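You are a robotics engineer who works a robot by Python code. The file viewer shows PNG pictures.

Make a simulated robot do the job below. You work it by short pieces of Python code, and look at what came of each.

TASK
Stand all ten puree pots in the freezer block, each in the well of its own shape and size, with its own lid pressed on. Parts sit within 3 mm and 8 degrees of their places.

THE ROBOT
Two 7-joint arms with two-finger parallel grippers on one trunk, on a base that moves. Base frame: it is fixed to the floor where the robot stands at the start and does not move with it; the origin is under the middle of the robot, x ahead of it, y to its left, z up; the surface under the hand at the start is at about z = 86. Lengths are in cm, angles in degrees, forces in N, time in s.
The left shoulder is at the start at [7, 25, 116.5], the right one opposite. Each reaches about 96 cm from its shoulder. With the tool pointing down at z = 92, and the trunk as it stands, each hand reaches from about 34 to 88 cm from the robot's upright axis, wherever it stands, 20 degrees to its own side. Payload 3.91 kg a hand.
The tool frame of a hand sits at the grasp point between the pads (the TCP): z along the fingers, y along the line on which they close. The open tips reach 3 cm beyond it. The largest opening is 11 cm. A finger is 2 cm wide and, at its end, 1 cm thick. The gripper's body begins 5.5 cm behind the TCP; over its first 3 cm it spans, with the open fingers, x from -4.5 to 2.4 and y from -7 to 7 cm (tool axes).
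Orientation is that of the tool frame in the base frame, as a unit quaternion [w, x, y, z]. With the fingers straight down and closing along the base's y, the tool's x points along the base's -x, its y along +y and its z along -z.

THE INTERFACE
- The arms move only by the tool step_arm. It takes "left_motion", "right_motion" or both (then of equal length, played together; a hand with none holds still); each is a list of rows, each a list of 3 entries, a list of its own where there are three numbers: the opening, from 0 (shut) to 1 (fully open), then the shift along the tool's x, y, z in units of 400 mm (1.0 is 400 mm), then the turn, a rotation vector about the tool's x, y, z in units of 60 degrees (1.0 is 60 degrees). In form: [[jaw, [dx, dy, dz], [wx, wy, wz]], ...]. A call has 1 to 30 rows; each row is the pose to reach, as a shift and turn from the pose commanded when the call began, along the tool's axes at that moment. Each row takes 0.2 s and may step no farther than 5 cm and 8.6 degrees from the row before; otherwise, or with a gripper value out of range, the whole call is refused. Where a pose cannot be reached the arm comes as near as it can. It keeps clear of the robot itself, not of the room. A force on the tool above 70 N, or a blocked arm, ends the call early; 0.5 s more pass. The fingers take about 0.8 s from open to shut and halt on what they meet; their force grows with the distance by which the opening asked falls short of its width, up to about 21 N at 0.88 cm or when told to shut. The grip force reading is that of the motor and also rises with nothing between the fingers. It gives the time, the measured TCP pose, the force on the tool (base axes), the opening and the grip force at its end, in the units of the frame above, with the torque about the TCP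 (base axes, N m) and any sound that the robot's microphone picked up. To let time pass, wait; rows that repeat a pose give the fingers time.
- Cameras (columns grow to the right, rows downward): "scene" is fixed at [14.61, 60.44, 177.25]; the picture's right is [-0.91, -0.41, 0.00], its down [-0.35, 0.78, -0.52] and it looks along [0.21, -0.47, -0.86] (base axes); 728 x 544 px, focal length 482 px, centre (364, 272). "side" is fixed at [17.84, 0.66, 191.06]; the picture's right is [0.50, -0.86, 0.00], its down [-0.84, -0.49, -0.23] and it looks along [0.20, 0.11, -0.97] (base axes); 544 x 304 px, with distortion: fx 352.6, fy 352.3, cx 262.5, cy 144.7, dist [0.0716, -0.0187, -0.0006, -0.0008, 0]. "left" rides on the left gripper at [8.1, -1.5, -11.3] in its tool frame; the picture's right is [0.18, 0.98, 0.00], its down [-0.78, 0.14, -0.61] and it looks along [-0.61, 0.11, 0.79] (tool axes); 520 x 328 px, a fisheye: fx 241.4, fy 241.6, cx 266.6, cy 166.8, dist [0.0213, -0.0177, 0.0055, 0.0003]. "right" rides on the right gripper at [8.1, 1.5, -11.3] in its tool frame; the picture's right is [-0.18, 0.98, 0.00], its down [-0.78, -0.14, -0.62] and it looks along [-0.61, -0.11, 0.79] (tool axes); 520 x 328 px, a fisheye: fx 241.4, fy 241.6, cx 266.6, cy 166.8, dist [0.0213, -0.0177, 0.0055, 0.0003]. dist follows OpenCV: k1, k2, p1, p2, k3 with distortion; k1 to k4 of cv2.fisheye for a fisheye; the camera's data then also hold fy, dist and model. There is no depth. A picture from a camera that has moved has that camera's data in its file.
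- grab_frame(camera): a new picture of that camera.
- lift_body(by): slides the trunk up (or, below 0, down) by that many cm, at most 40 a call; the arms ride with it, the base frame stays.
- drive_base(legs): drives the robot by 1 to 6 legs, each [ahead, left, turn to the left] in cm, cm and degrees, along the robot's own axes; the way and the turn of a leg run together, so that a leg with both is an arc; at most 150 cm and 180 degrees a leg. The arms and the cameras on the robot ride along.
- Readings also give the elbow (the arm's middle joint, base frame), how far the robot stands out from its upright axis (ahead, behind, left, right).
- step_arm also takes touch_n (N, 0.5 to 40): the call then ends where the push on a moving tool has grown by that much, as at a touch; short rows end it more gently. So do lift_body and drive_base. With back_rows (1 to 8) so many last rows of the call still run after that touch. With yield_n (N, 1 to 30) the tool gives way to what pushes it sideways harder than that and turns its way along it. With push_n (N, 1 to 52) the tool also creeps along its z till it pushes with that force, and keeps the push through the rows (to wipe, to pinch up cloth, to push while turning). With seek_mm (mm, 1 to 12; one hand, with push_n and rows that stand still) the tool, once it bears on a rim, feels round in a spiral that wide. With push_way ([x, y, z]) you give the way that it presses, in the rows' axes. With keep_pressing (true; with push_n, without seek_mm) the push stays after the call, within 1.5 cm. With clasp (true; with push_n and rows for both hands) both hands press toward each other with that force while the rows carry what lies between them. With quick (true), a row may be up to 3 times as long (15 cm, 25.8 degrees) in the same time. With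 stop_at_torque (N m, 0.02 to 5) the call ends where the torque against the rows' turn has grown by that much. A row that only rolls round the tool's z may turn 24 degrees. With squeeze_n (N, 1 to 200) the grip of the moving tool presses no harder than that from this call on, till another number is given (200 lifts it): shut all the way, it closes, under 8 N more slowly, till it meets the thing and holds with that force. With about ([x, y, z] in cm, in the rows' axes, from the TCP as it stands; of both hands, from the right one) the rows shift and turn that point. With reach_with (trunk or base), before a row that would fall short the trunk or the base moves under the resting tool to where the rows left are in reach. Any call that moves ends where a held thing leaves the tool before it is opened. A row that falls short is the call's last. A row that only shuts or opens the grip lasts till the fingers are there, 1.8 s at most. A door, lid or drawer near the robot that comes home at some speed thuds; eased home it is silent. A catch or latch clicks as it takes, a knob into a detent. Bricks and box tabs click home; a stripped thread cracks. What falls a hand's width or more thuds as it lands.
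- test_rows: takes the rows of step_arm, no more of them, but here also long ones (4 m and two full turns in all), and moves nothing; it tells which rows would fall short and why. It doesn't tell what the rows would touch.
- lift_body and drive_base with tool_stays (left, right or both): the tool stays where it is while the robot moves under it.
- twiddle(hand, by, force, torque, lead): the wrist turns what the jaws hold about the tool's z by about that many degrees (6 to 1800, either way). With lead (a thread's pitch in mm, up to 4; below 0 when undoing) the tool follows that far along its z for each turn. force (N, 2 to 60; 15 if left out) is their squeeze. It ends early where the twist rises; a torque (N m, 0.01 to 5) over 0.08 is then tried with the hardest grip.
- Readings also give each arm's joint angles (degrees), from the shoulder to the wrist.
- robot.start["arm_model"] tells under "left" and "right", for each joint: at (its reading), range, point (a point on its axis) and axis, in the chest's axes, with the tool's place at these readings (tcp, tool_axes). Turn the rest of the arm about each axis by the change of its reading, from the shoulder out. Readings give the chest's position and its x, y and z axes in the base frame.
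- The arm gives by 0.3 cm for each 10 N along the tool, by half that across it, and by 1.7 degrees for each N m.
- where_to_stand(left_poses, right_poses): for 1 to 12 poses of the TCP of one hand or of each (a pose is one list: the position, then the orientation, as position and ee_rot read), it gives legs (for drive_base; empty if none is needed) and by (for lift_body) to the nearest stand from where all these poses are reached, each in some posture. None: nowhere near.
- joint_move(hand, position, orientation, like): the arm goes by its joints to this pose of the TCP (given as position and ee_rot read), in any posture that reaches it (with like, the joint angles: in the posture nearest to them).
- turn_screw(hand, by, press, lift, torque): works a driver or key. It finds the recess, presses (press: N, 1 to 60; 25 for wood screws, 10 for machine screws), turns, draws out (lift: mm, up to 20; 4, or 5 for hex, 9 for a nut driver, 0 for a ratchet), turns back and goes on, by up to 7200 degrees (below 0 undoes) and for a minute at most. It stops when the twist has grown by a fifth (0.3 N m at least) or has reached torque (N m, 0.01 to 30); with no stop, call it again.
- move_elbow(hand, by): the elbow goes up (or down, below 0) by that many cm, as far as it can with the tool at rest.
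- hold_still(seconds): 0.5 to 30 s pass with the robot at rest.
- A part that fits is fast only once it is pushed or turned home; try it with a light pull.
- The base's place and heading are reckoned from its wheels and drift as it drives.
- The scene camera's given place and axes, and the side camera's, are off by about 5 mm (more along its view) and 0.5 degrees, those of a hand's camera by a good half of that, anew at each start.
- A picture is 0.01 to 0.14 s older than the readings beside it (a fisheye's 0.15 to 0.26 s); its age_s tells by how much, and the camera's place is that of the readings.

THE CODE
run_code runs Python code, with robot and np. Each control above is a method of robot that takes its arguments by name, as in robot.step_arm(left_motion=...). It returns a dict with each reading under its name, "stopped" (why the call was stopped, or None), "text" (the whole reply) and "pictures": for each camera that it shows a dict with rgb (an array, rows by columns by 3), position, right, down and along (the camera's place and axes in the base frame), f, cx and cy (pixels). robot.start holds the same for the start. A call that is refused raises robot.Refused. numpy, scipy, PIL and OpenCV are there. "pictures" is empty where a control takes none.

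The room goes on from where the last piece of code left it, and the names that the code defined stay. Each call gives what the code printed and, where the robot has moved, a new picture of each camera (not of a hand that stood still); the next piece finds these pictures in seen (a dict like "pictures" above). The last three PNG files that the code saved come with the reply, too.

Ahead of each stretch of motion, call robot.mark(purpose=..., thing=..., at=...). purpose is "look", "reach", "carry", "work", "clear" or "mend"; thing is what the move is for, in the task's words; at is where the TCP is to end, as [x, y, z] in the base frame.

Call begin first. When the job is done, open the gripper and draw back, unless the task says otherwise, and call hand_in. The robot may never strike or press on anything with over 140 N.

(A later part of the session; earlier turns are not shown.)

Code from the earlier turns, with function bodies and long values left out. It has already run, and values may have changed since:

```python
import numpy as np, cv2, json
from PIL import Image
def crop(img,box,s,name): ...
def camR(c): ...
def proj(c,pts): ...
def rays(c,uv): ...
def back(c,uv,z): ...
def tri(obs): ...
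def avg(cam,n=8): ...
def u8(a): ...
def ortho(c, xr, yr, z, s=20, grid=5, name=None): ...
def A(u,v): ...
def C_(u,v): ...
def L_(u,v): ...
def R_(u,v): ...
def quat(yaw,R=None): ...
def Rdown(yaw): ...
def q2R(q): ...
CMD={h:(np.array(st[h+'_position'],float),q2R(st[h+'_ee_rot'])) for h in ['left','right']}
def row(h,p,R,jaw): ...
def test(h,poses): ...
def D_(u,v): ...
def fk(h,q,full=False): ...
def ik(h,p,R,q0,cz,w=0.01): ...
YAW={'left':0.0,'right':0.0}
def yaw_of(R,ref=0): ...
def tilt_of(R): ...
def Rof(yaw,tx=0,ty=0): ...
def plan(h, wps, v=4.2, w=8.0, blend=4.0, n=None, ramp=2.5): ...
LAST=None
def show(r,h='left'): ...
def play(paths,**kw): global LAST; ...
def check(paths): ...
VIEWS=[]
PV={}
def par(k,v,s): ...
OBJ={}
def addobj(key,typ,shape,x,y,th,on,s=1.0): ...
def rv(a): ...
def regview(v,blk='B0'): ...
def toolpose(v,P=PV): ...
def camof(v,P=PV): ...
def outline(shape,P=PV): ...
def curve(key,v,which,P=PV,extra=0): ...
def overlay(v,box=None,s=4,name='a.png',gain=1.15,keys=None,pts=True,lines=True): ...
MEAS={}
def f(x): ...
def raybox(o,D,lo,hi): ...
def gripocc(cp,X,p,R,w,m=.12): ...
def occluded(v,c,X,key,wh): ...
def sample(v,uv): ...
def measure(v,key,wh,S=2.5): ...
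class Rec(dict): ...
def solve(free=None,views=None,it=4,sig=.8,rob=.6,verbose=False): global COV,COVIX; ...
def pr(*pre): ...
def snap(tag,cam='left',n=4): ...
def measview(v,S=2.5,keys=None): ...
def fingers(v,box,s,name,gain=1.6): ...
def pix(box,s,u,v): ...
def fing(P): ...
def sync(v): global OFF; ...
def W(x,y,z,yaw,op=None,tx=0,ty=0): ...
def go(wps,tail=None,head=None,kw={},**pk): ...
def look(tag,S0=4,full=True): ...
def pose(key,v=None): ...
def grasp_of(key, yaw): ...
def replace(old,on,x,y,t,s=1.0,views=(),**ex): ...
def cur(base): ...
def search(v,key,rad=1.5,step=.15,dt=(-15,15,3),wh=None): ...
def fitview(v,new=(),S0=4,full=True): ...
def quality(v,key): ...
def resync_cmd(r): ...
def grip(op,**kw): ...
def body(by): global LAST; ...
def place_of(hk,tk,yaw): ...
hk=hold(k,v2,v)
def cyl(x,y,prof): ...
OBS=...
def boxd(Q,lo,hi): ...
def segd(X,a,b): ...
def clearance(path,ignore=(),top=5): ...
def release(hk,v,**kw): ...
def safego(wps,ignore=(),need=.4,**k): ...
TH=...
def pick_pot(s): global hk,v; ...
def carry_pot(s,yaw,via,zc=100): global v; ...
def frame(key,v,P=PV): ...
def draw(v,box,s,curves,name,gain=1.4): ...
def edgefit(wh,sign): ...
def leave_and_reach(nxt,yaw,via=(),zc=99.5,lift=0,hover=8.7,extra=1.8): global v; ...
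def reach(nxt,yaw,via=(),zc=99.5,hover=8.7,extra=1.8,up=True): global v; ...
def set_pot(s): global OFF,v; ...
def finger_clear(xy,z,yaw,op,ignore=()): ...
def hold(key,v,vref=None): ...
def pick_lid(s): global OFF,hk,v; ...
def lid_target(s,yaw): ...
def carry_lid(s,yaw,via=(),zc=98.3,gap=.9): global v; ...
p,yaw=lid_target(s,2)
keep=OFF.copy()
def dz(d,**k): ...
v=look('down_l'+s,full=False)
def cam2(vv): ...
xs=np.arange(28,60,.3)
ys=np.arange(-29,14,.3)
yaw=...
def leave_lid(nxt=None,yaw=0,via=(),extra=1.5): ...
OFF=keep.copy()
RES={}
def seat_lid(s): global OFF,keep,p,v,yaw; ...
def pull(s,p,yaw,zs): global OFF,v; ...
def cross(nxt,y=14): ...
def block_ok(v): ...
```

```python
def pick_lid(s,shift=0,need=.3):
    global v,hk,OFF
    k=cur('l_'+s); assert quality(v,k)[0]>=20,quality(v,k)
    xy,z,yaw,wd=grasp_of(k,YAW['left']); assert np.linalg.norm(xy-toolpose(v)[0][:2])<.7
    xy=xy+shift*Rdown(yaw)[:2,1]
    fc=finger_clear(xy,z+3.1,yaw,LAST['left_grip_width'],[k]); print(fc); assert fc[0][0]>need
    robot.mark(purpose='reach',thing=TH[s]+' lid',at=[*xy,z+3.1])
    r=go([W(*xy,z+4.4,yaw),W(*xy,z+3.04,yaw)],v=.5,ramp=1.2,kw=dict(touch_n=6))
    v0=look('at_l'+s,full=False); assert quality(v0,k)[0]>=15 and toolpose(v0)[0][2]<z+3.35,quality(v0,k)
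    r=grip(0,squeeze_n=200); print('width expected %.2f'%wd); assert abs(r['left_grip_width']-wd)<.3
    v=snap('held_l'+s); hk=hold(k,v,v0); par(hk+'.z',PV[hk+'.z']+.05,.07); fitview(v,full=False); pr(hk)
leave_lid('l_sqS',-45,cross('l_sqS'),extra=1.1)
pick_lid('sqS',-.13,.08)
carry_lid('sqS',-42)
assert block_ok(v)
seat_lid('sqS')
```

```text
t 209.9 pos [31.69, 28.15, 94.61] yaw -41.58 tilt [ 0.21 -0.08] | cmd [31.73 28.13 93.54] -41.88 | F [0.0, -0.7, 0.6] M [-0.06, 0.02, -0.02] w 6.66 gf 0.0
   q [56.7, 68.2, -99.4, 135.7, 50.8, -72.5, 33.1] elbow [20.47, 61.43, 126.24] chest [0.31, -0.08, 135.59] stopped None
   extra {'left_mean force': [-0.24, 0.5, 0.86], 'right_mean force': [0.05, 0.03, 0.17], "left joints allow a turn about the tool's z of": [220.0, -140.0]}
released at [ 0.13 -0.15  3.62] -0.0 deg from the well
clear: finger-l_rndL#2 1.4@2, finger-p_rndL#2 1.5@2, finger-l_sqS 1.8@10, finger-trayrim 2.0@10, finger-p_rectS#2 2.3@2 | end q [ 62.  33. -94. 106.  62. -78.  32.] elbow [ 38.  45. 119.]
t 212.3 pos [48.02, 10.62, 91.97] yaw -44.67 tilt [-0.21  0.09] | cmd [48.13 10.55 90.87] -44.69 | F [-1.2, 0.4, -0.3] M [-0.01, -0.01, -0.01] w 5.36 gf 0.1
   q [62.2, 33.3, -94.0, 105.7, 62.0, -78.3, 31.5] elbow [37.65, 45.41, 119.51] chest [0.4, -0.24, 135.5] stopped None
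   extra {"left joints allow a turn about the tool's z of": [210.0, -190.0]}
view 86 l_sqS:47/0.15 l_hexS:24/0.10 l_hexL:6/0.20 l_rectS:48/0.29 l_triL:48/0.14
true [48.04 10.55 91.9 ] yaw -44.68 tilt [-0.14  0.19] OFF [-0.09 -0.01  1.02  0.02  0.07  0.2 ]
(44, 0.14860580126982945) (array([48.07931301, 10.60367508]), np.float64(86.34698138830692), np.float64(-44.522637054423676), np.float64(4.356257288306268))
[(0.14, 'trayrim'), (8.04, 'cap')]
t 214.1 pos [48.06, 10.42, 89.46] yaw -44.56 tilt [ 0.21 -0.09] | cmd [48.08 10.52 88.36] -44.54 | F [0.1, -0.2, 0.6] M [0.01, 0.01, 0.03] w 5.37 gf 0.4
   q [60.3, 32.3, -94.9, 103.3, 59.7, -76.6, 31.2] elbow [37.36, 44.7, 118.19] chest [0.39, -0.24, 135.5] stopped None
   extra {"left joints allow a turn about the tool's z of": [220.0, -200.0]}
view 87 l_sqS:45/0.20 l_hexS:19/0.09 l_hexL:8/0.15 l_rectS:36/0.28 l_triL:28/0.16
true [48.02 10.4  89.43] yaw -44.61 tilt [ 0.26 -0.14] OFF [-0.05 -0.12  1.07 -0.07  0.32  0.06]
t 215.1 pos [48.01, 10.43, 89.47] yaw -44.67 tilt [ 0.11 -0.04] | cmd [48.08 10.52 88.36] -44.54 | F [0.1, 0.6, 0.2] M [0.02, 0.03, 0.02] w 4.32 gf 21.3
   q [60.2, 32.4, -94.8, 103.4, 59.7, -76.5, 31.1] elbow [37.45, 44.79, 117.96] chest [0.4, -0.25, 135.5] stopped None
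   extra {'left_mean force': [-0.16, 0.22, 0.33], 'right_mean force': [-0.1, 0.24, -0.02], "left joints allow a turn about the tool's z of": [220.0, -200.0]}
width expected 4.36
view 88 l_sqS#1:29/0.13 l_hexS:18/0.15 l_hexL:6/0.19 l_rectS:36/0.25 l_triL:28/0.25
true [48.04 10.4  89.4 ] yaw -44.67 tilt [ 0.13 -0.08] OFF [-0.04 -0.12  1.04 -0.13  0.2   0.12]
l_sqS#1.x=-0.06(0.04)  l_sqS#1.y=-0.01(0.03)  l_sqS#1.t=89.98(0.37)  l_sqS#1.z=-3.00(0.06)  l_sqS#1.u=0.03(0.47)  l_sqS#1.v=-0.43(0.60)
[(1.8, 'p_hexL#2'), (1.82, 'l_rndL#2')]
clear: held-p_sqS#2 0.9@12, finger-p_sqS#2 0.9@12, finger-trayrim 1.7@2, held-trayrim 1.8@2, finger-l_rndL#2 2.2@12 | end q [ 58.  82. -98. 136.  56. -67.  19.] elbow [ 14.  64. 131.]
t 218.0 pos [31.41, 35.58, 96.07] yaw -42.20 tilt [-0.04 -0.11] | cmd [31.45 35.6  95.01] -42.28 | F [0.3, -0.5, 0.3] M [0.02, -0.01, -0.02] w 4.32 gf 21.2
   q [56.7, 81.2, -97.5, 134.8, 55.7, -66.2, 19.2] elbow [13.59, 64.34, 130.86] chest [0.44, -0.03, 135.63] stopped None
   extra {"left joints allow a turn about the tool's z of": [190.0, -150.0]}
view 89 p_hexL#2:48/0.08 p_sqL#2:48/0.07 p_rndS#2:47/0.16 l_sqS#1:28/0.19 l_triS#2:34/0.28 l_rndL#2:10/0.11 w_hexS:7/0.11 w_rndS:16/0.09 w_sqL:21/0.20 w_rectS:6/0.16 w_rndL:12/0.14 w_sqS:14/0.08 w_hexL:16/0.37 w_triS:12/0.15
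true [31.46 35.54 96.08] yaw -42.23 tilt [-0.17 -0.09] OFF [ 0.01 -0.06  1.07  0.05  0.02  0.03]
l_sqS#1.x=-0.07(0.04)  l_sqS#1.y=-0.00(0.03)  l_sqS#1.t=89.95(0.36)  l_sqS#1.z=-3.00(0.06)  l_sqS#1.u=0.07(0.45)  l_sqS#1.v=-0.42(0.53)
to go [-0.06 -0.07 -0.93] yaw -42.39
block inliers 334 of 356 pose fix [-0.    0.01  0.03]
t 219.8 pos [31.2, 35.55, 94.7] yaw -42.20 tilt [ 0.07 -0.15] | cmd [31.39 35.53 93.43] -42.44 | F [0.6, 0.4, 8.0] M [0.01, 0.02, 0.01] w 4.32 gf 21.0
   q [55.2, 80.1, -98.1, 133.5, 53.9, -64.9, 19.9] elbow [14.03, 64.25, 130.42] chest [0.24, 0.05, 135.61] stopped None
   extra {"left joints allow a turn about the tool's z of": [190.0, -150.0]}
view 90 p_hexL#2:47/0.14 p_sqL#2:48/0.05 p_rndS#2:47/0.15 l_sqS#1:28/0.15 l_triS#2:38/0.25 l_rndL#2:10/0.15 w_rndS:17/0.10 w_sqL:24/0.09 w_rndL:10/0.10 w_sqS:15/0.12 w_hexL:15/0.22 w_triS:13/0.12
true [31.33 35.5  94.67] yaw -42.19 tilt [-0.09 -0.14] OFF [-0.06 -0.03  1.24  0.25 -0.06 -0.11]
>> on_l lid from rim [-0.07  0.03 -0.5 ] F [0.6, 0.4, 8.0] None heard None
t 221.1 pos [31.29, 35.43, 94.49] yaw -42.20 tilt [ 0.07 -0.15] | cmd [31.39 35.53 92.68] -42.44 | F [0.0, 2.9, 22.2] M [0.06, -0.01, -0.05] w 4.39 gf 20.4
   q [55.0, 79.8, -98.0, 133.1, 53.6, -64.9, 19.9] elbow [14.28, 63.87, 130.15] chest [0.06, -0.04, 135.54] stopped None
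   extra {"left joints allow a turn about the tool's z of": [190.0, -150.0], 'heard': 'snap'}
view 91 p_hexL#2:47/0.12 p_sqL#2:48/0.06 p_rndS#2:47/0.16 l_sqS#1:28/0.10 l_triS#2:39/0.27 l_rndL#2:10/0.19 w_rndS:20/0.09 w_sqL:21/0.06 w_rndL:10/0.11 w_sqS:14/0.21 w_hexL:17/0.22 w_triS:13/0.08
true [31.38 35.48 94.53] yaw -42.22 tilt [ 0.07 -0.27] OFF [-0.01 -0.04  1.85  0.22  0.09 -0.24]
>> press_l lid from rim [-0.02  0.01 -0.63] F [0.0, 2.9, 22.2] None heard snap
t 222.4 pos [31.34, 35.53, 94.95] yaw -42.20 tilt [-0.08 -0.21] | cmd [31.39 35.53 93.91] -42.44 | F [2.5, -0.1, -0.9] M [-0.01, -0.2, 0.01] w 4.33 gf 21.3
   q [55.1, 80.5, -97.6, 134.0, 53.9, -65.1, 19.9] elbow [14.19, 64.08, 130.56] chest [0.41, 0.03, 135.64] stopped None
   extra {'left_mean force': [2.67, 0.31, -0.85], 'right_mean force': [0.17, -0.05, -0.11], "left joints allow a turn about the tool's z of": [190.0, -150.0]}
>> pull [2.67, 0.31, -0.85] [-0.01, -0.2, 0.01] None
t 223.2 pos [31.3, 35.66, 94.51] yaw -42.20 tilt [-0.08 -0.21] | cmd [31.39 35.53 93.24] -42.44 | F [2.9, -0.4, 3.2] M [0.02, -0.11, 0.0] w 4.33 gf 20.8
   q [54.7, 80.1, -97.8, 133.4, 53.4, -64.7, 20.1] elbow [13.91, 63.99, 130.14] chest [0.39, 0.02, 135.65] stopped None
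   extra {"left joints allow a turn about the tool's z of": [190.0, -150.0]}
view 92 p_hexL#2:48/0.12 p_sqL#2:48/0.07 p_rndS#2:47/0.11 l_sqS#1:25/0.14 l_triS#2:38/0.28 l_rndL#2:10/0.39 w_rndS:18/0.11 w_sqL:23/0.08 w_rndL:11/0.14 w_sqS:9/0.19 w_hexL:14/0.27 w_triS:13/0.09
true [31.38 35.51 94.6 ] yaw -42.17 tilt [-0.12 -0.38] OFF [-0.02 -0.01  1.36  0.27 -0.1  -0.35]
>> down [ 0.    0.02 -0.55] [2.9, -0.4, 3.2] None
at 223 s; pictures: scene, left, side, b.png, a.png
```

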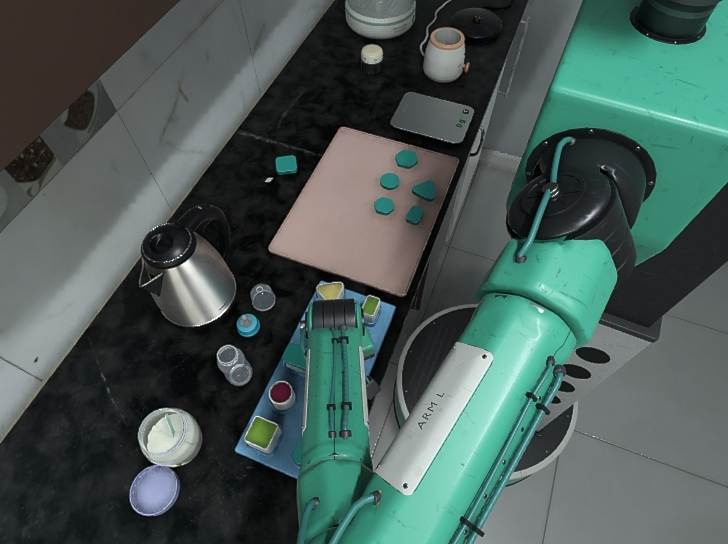

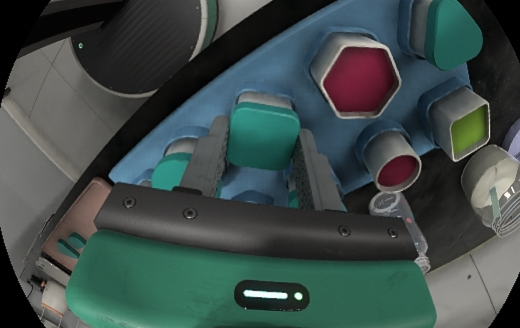

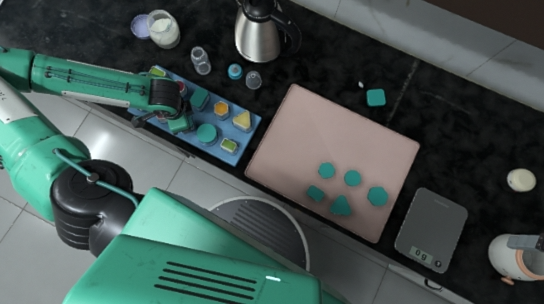

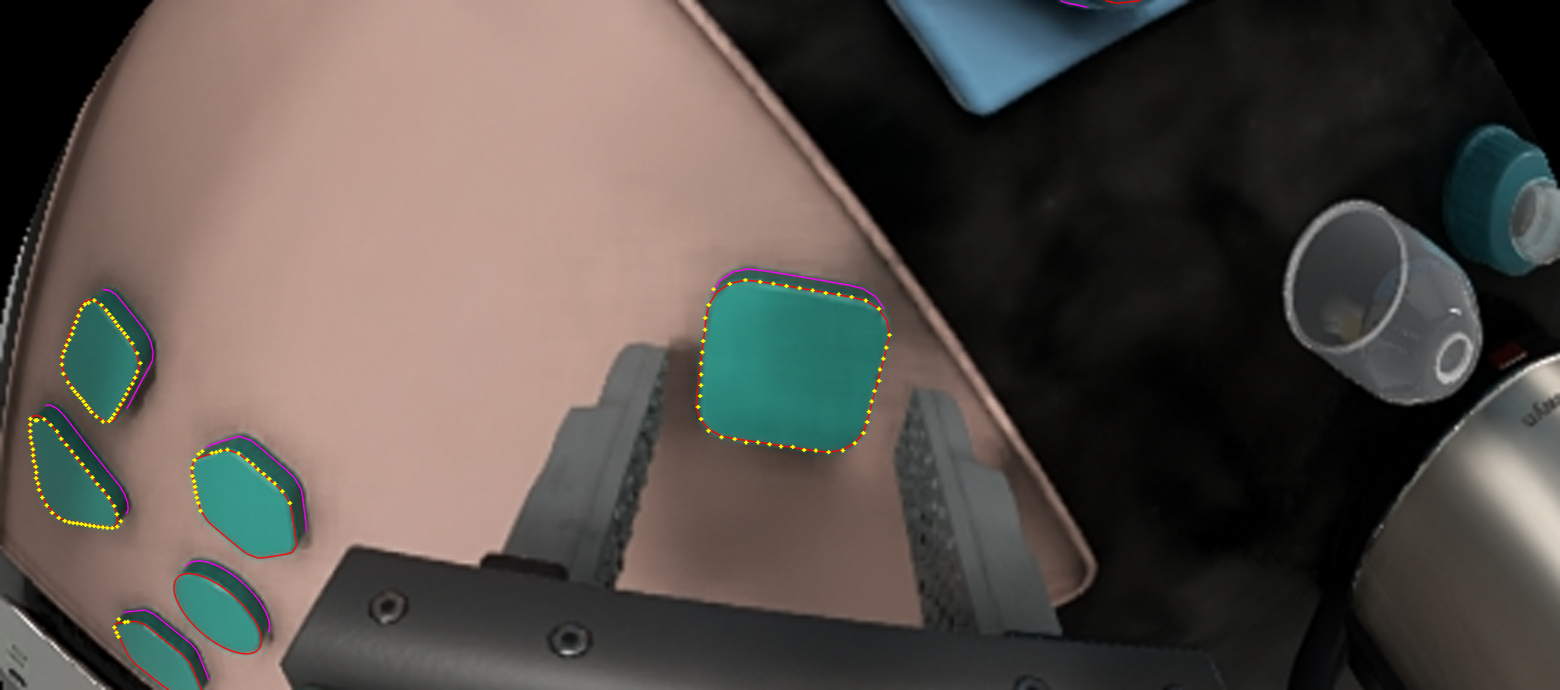

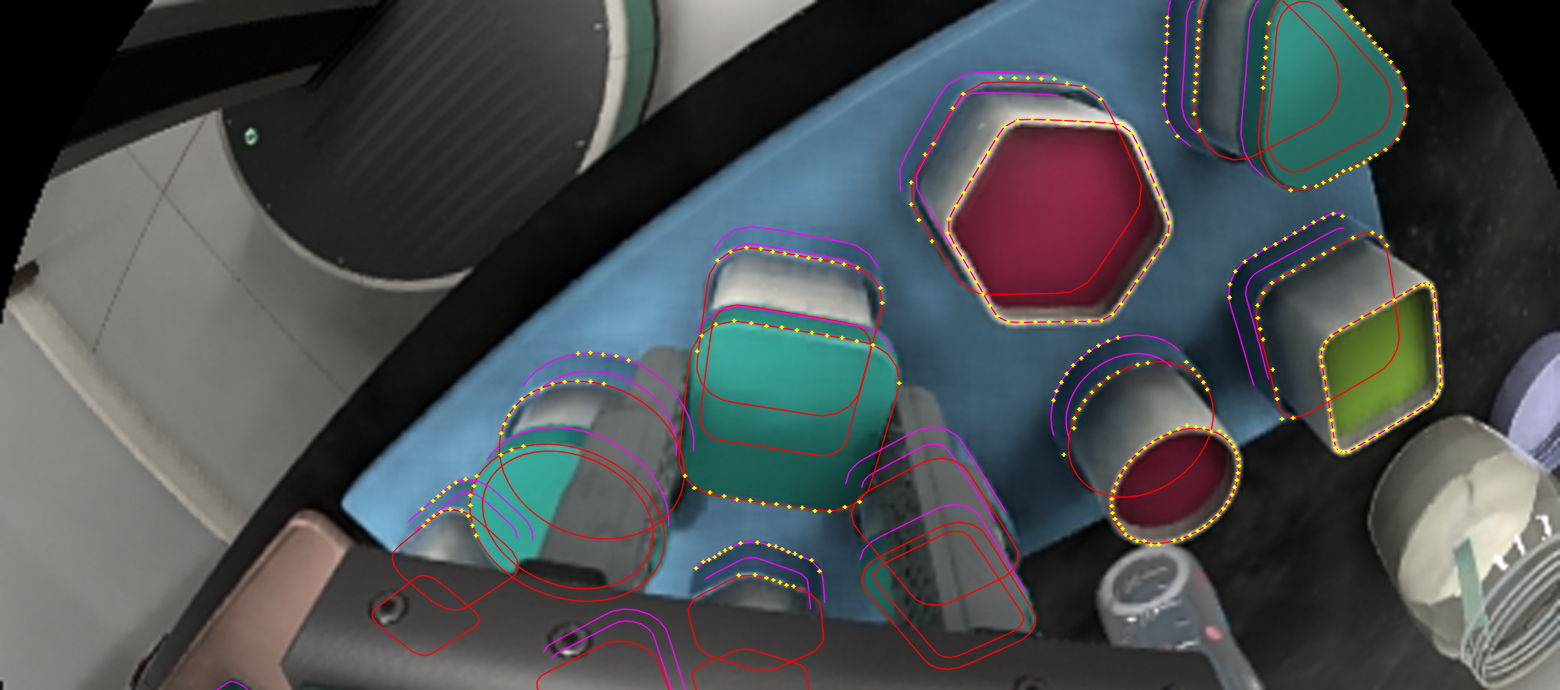

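```python
pull0=pull
def pull(s,p,yaw,zs): pull0(s,place_of(hk,'w_'+s,yaw)[0],yaw,zs)
leave_lid('l_hexL',-54,cross('l_hexL'))
pick_lid('hexL')
carry_lid('hexL',-57)
assert block_ok(v)
seat_lid('hexL')
```

```text
t 224.7 pos [31.26, 35.66, 94.53] yaw -42.20 tilt [-0.16 -0.43] | cmd [31.39 35.53 93.24] -42.44 | F [0.2, -1.4, 0.6] M [0.02, 0.0, 0.03] w 5.42 gf 0.1
   q [54.6, 80.1, -97.7, 133.5, 53.4, -64.7, 20.1] elbow [14.02, 63.92, 130.24] chest [0.32, 0.0, 135.62] stopped None
   extra {'left_mean force': [0.13, 0.09, -0.05], 'right_mean force': [-0.14, 0.05, 0.0], "left joints allow a turn about the tool's z of": [190.0, -150.0]}
released at [-0.06 -0.    3.83] 0.4 deg from the well
clear: finger-l_sqS#2 0.9@2, finger-p_sqS#2 1.3@2, finger-l_hexL 1.9@19, finger-trayrim 2.4@19, finger-l_rndL#2 2.7@2 | end q [ 58. -15. -94.  73.  59. -85.  35.] elbow [ 40.  13. 115.]
t 228.9 pos [41.7, -23.61, 91.66] yaw -54.26 tilt [-0.1   0.05] | cmd [ 41.63 -23.81  90.77] -54.57 | F [1.3, 0.7, -0.4] M [-0.01, 0.0, 0.0] w 6.72 gf 0.0
   q [57.6, -14.0, -93.9, 72.8, 58.7, -85.0, 35.0] elbow [39.22, 13.34, 115.02] chest [0.41, -0.31, 135.68] stopped None
   extra {"left joints allow a turn about the tool's z of": [210.0, -120.0]}
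view 93 l_hexS:11/0.55 l_rndS:42/0.32 l_hexL:46/0.14 l_sqL:46/0.19
true [ 41.76 -23.55  91.65] yaw -54.25 tilt [-0.07  0.26] OFF [ 0.12  0.26  0.88  0.32 -0.04  0.29]
(42, 0.13529203863485267) (array([ 41.64171695, -23.87454466]), np.float64(86.33152734162421), np.float64(-54.70693289308955), np.float64(5.374887436838082))
[(1.43, 'trayrim'), (3.24, 'l_rndS')]
t 231.0 pos [41.41, -24.15, 89.54] yaw -54.67 tilt [ 0.2  -0.11] | cmd [ 41.52 -24.13  88.49] -55.03 | F [-0.1, 0.4, 0.5] M [-0.02, 0.0, 0.02] w 6.72 gf 0.0
   q [56.0, -15.1, -95.2, 69.9, 57.3, -83.2, 33.9] elbow [38.81, 12.59, 114.17] chest [0.4, -0.31, 135.68] stopped None
   extra {"left joints allow a turn about the tool's z of": [210.0, -110.0]}
view 94 l_hexS:11/0.59 l_rndS:42/0.20 l_hexL:43/0.13 l_sqL:47/0.22
true [ 41.44 -24.15  89.5 ] yaw -54.77 tilt [ 0.2  -0.08] OFF [-0.07 -0.02  1.01  0.26  0.15  0.21]
t 232.1 pos [41.41, -23.91, 89.55] yaw -55.03 tilt [ 0.05 -0.15] | cmd [ 41.52 -24.13  88.49] -55.03 | F [0.7, 0.0, 0.2] M [0.03, -0.02, 0.03] w 5.36 gf 20.8
   q [56.0, -14.9, -95.2, 70.4, 57.2, -83.0, 33.7] elbow [38.37, 12.7, 114.12] chest [0.4, -0.3, 135.68] stopped None
   extra {'left_mean force': [-0.05, 0.13, 0.22], 'right_mean force': [-0.2, -0.04, 0.14], "left joints allow a turn about the tool's z of": [210.0, -110.0]}
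width expected 5.37
view 95 l_hexS:11/0.58 l_rndS:44/0.20 l_hexL#1:30/0.11 l_sqL:47/0.20
true [ 41.41 -23.98  89.55] yaw -55.18 tilt [-0.04 -0.09] OFF [-0.1   0.15  1.05 -0.15 -0.09  0.2 ]
l_hexL#1.x=-0.09(0.04)  l_hexL#1.y=0.01(0.02)  l_hexL#1.t=89.96(0.38)  l_hexL#1.z=-3.12(0.06)  l_hexL#1.u=-0.00(0.45)  l_hexL#1.v=0.07(0.58)
[(2.44, 'p_rndS#2'), (2.8, 'l_sqS#2')]
clear: held-p_hexL#2 0.9@21, finger-p_hexL#2 1.0@21, held-l_sqS#2 1.8@21, held-l_triS#2 2.2@21, held-p_sqS#2 2.2@21 | end q [ 57.  91. -98. 131.  61. -60.  -9.] elbow [  8.  65. 134.]
t 237.3 pos [31.16, 42.6, 96.29] yaw -57.13 tilt [ 0.36 -0.06] | cmd [31.24 42.62 95.11] -57.31 | F [0.0, 0.6, 0.1] M [0.0, -0.01, -0.02] w 5.36 gf 21.2
   q [55.4, 90.1, -95.6, 130.6, 60.8, -60.8, -8.7] elbow [8.57, 64.92, 134.26] chest [0.29, -0.05, 135.55] stopped None
   extra {"left joints allow a turn about the tool's z of": [160.0, -180.0]}
view 96 p_sqL#2:48/0.05 p_rndS#2:14/0.13 l_sqS#2:7/0.23 l_triS#2:35/0.53 l_hexL#1:28/0.18 w_rectL:15/0.10 w_sqL:19/0.07 w_hexL:17/0.12 w_triS:14/0.43
true [31.21 42.65 96.39] yaw -57.11 tilt [ 0.38 -0.14] OFF [-0.03  0.03  1.27  0.2   0.29  0.06]
l_hexL#1.x=-0.09(0.04)  l_hexL#1.y=0.00(0.02)  l_hexL#1.t=89.93(0.37)  l_hexL#1.z=-3.12(0.05)  l_hexL#1.u=-0.12(0.42)  l_hexL#1.v=0.10(0.54)
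to go [-0.07  0.11 -1.12] yaw -57.43
block inliers 175 of 200 pose fix [0.01 0.07 0.07]
t 239.8 pos [31.14, 42.7, 94.85] yaw -57.49 tilt [ 0.15 -0.21] | cmd [31.17 42.74 93.34] -57.63 | F [0.1, 1.2, 1.8] M [0.08, -0.03, -0.05] w 5.36 gf 21.1
   q [54.0, 89.2, -96.3, 129.2, 59.3, -58.8, -8.7] elbow [8.72, 65.05, 134.15] chest [0.26, -0.04, 135.54] stopped stopped in row 9 (left hand): the force on the tool changed by as much as was asked; the commanded pose now lies on the row's line, as far along as the tool got
   extra {"left joints allow a turn about the tool's z of": [160.0, -180.0], 'stopped in row 9 (left hand)': "the force on the tool changed by as much as was asked; the commanded pose now lies on the row's line, as far along as the tool got"}
view 97 p_sqL#2:48/0.10 p_rndS#2:16/0.23 l_sqS#2:6/0.32 l_triS#2:36/0.57 l_hexL#1:30/0.13 w_rndS:5/0.10 w_sqL:15/0.07 w_hexL:17/0.15 w_triS:12/0.46
true [31.13 42.75 94.91] yaw -57.60 tilt [ 0.1  -0.21] OFF [-0.04  0.01  1.57  0.02  0.39 -0.15]
>> on_l lid from rim [-0.   -0.02 -0.35] F [0.1, 1.2, 1.8] None heard None
Traceback (most recent call last):
  File "code51", line 8, in <module>
    seat_lid('hexL')
    ~~~~~~~~^^^^^^^^
  File "code48", line 11, in seat_lid
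    d=depth('on_l'); assert r['stopped'] is None and d[2]<-.25
                            ^^^^^^^^^^^^^^^^^^^^^^^^^^^^^^^^^^
AssertionError
at 240 s; pictures: scene, left, side, b.png, a.png
```

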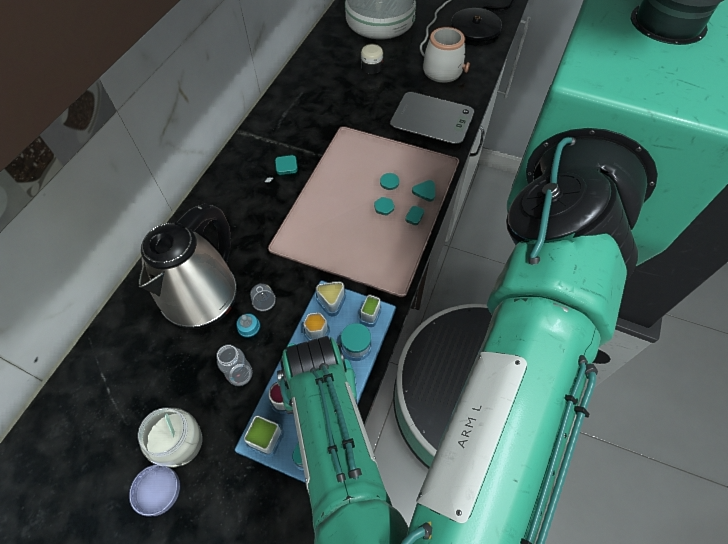

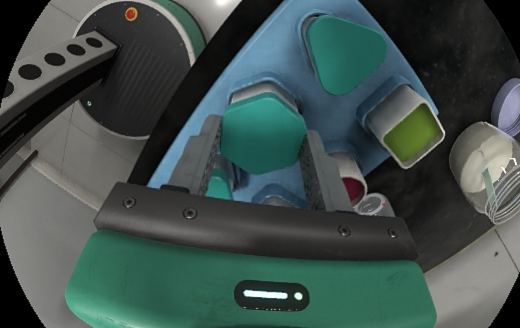

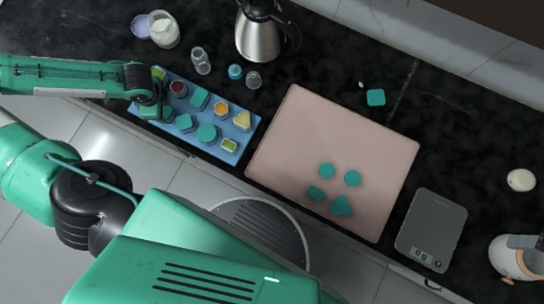

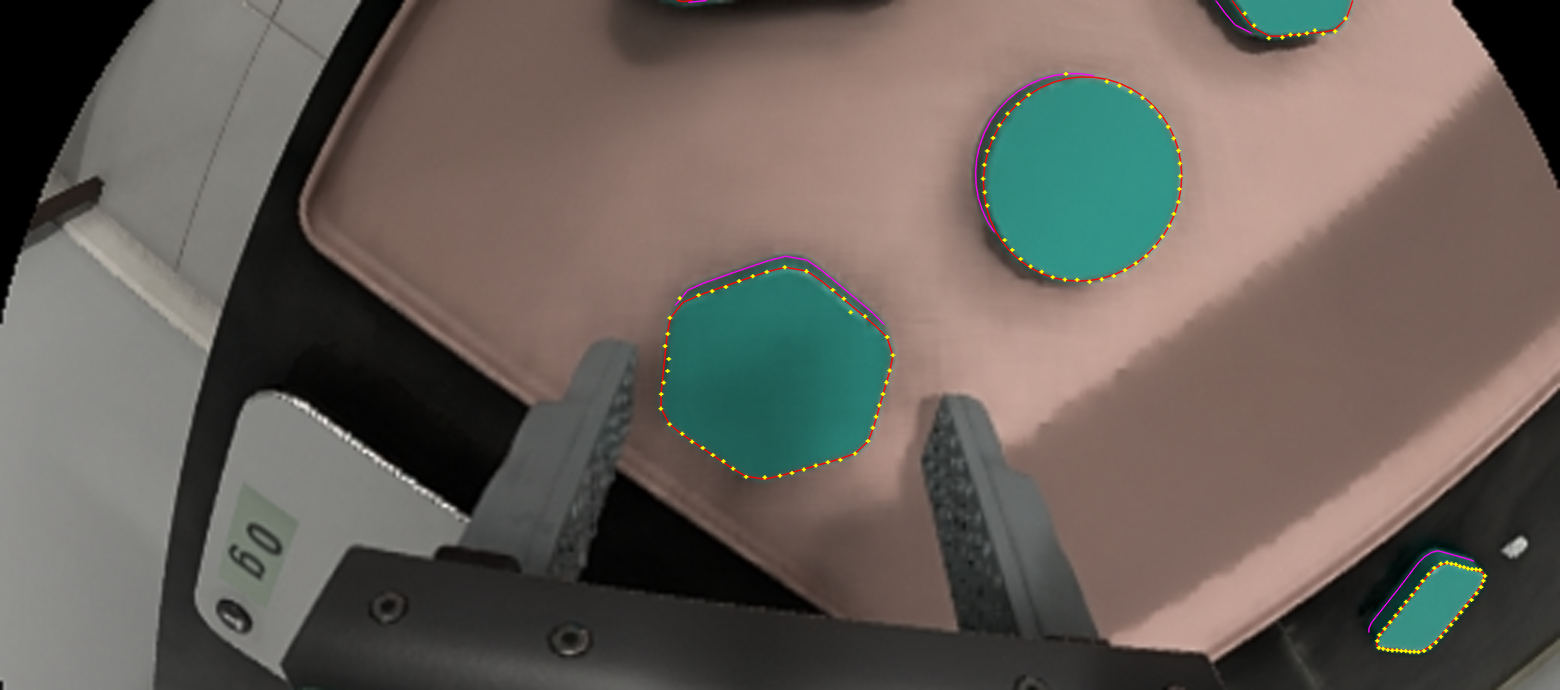

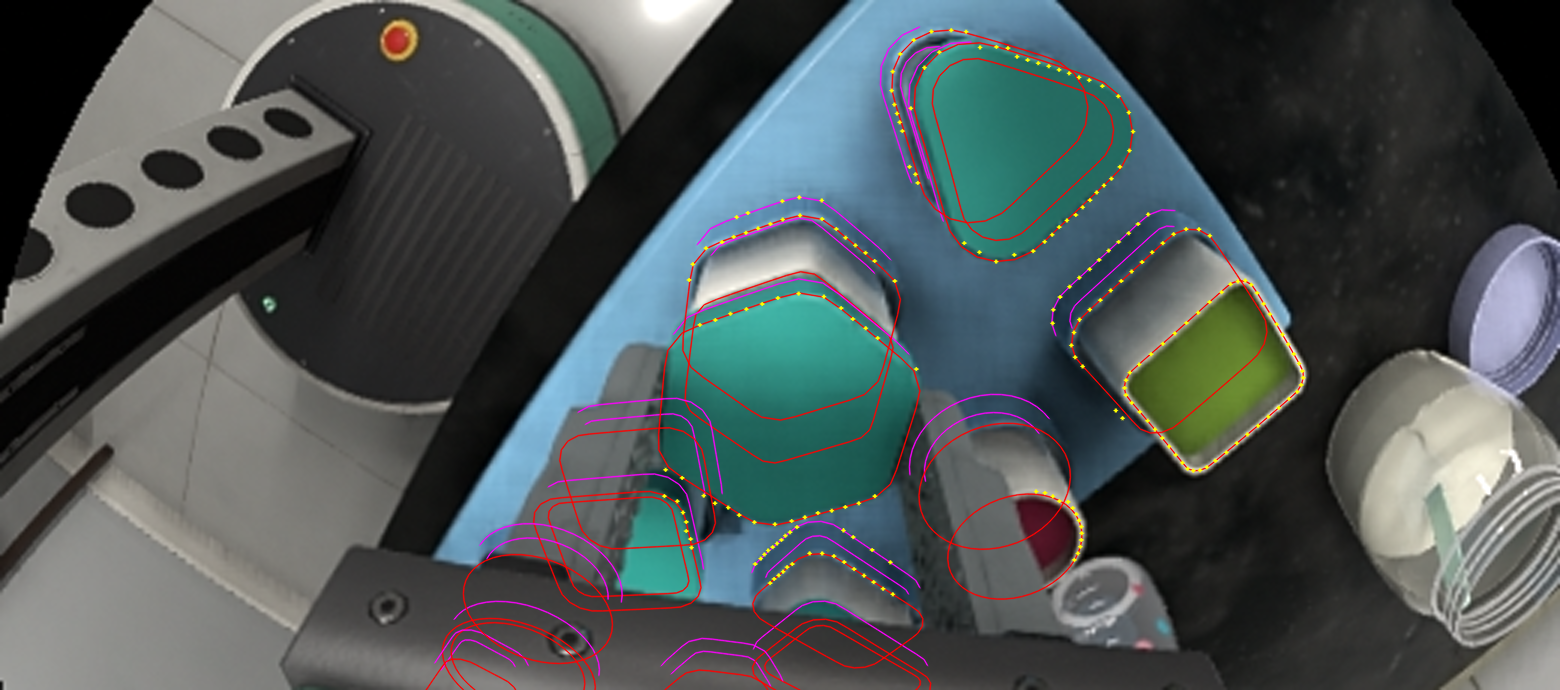

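```python
def press_home(s,heard):
    global v,OFF,keep
    robot.mark(purpose='work',thing=TH[s]+' lid',at=[p[0],p[1],p[2]-.63])
    OFF=keep.copy()
    r=dz(p[2]-1.4-OFF[2]-CMD['left'][0][2],v=.22,ramp=1,kw=dict(touch_n=32))
    v=look('press_l'+s,full=False); d=toolpose(v)[0]-lid_target(s,yaw)[0]; heard.append(r.get('heard')); print('>> press',d.round(2),r['left_ft_force'],heard)
    assert r['stopped'] is None and any(h and 'snap' in h for h in heard) and d[2]<-.5
    pull(s,p,yaw,toolpose(v)[0][2]); RES[s]=(d[2],heard)
def seat_lid(s):
    global v,OFF,keep,p,yaw
    p,yaw=lid_target(s,YAW['left']); keep=OFF.copy()
    assert np.linalg.norm((p-toolpose(v)[0])[:2])<.5 and quality(v,hk)[0]>=15
    r=go([W(p[0],p[1],p[2]+.45,yaw),W(p[0],p[1],p[2]-.58,yaw)],v=.25,ramp=1.2,kw=dict(touch_n=12))
    v=look('on_l'+s,full=False); d=toolpose(v)[0]-lid_target(s,yaw)[0]; print('>> on',d.round(2),r['left_ft_force'],r.get('heard'))
    if r['stopped']: keep[2]=OFF[2]-.03*r['left_ft_force'][2]
    assert d[2]<-.25
    press_home(s,[r.get('heard')])
keep[2]=1.5
press_home('hexL',[])
```

```text
t 241.2 pos [31.07, 42.79, 94.81] yaw -57.49 tilt [-0.01 -0.26] | cmd [31.17 42.74 92.36] -57.63 | F [-1.7, 5.2, 25.5] M [0.16, 0.0, -0.02] w 5.36 gf 20.8
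   q [53.7, 89.0, -96.2, 128.6, 59.5, -58.3, -9.1] elbow [9.03, 64.78, 133.96] chest [0.03, -0.16, 135.72] stopped None
   extra {"left joints allow a turn about the tool's z of": [160.0, -180.0], 'heard': 'snap'}
view 98 p_sqL#2:48/0.10 p_rndS#2:15/0.22 l_sqS#2:5/0.36 l_triS#2:34/0.87 l_hexL#1:31/0.14 w_sqL:16/0.08 w_hexL:15/0.14 w_triS:8/0.24
true [31.08 42.8  94.81] yaw -57.67 tilt [ 0.01 -0.26] OFF [-0.09  0.06  2.45 -0.04  0.3  -0.2 ]
>> press [-0.05  0.03 -0.46] [-1.7, 5.2, 25.5] ['snap']
Traceback (most recent call last):
  File "code52", line 20, in <module>
    press_home('hexL',[])
    ~~~~~~~~~~^^^^^^^^^^^
  File "code52", line 8, in press_home
    assert r['stopped'] is None and any(h and 'snap' in h for h in heard) and d[2]<-.5
           ^^^^^^^^^^^^^^^^^^^^^^^^^^^^^^^^^^^^^^^^^^^^^^^^^^^^^^^^^^^^^^^^^^^^^^^^^^^
AssertionError
at 241 s; pictures: scene, side
```

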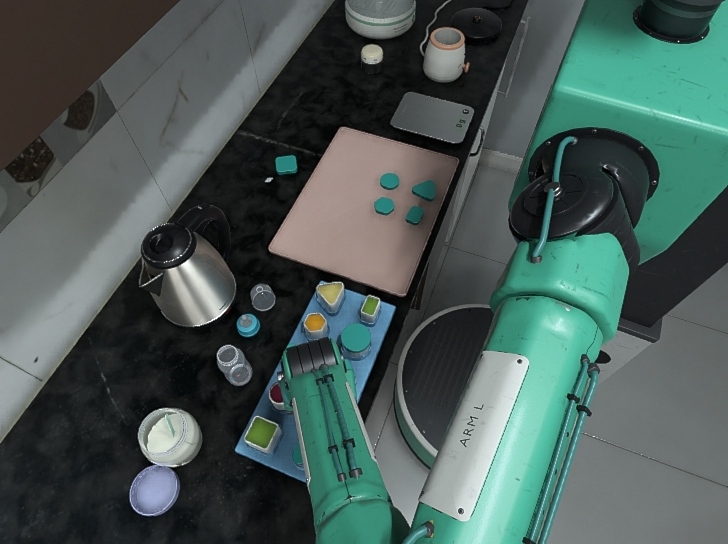

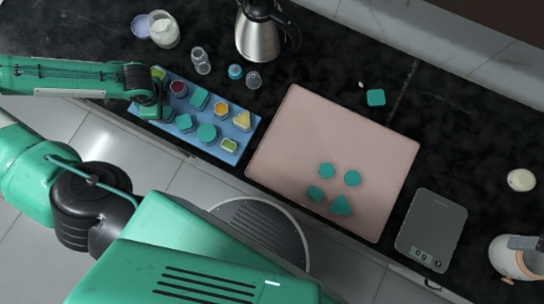

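```python
pull('hexL',p,yaw,toolpose(v)[0][2]); RES['hexL']=(-.46,['snap'])
a=overlay(VIEWS[96],(190,50,340,200),5,None,gain=1.4); b=overlay(v,(190,50,340,200),5,None,gain=1.4); Image.fromarray(np.hstack([a,b])).save('a.png')
```

```text
t 242.5 pos [31.17, 42.85, 95.15] yaw -57.54 tilt [-0.41 -0.04] | cmd [31.16 42.81 93.76] -57.63 | F [0.2, -0.1, -0.6] M [0.05, 0.05, -0.01] w 5.34 gf 21.2
   q [53.9, 89.7, -95.6, 129.3, 60.6, -58.8, -9.7] elbow [9.07, 64.88, 134.12] chest [0.23, 0.08, 135.62] stopped None
   extra {'left_mean force': [-0.68, 0.78, -1.0], 'right_mean force': [-0.07, -0.55, 0.15], "left joints allow a turn about the tool's z of": [160.0, -180.0]}
>> pull [-0.68, 0.78, -1.0] [0.05, 0.05, -0.01] None
t 243.4 pos [30.96, 42.83, 94.84] yaw -57.64 tilt [-0.37 -0.19] | cmd [31.16 42.81 93.09] -57.63 | F [1.0, -0.8, 3.9] M [-0.01, -0.09, 0.03] w 5.34 gf 21.1
   q [53.4, 89.2, -95.9, 128.8, 59.7, -58.1, -9.3] elbow [8.87, 64.82, 134.05] chest [0.13, 0.05, 135.71] stopped None
   extra {"left joints allow a turn about the tool's z of": [160.0, -180.0]}
view 99 p_sqL#2:48/0.09 p_rndS#2:14/0.17 l_sqS#2:5/0.31 l_triS#2:31/0.73 l_hexL#1:30/0.12 w_rndS:5/0.09 w_sqL:17/0.06 w_hexL:15/0.18 w_triS:8/0.20
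true [31.09 42.82 94.81] yaw -57.70 tilt [-0.4  -0.12] OFF [-0.07  0.01  1.71 -0.07 -0.11 -0.07]
>> down [-0.03  0.05 -0.47] [1.0, -0.8, 3.9] None
at 243 s; pictures: scene, side, a.png
```

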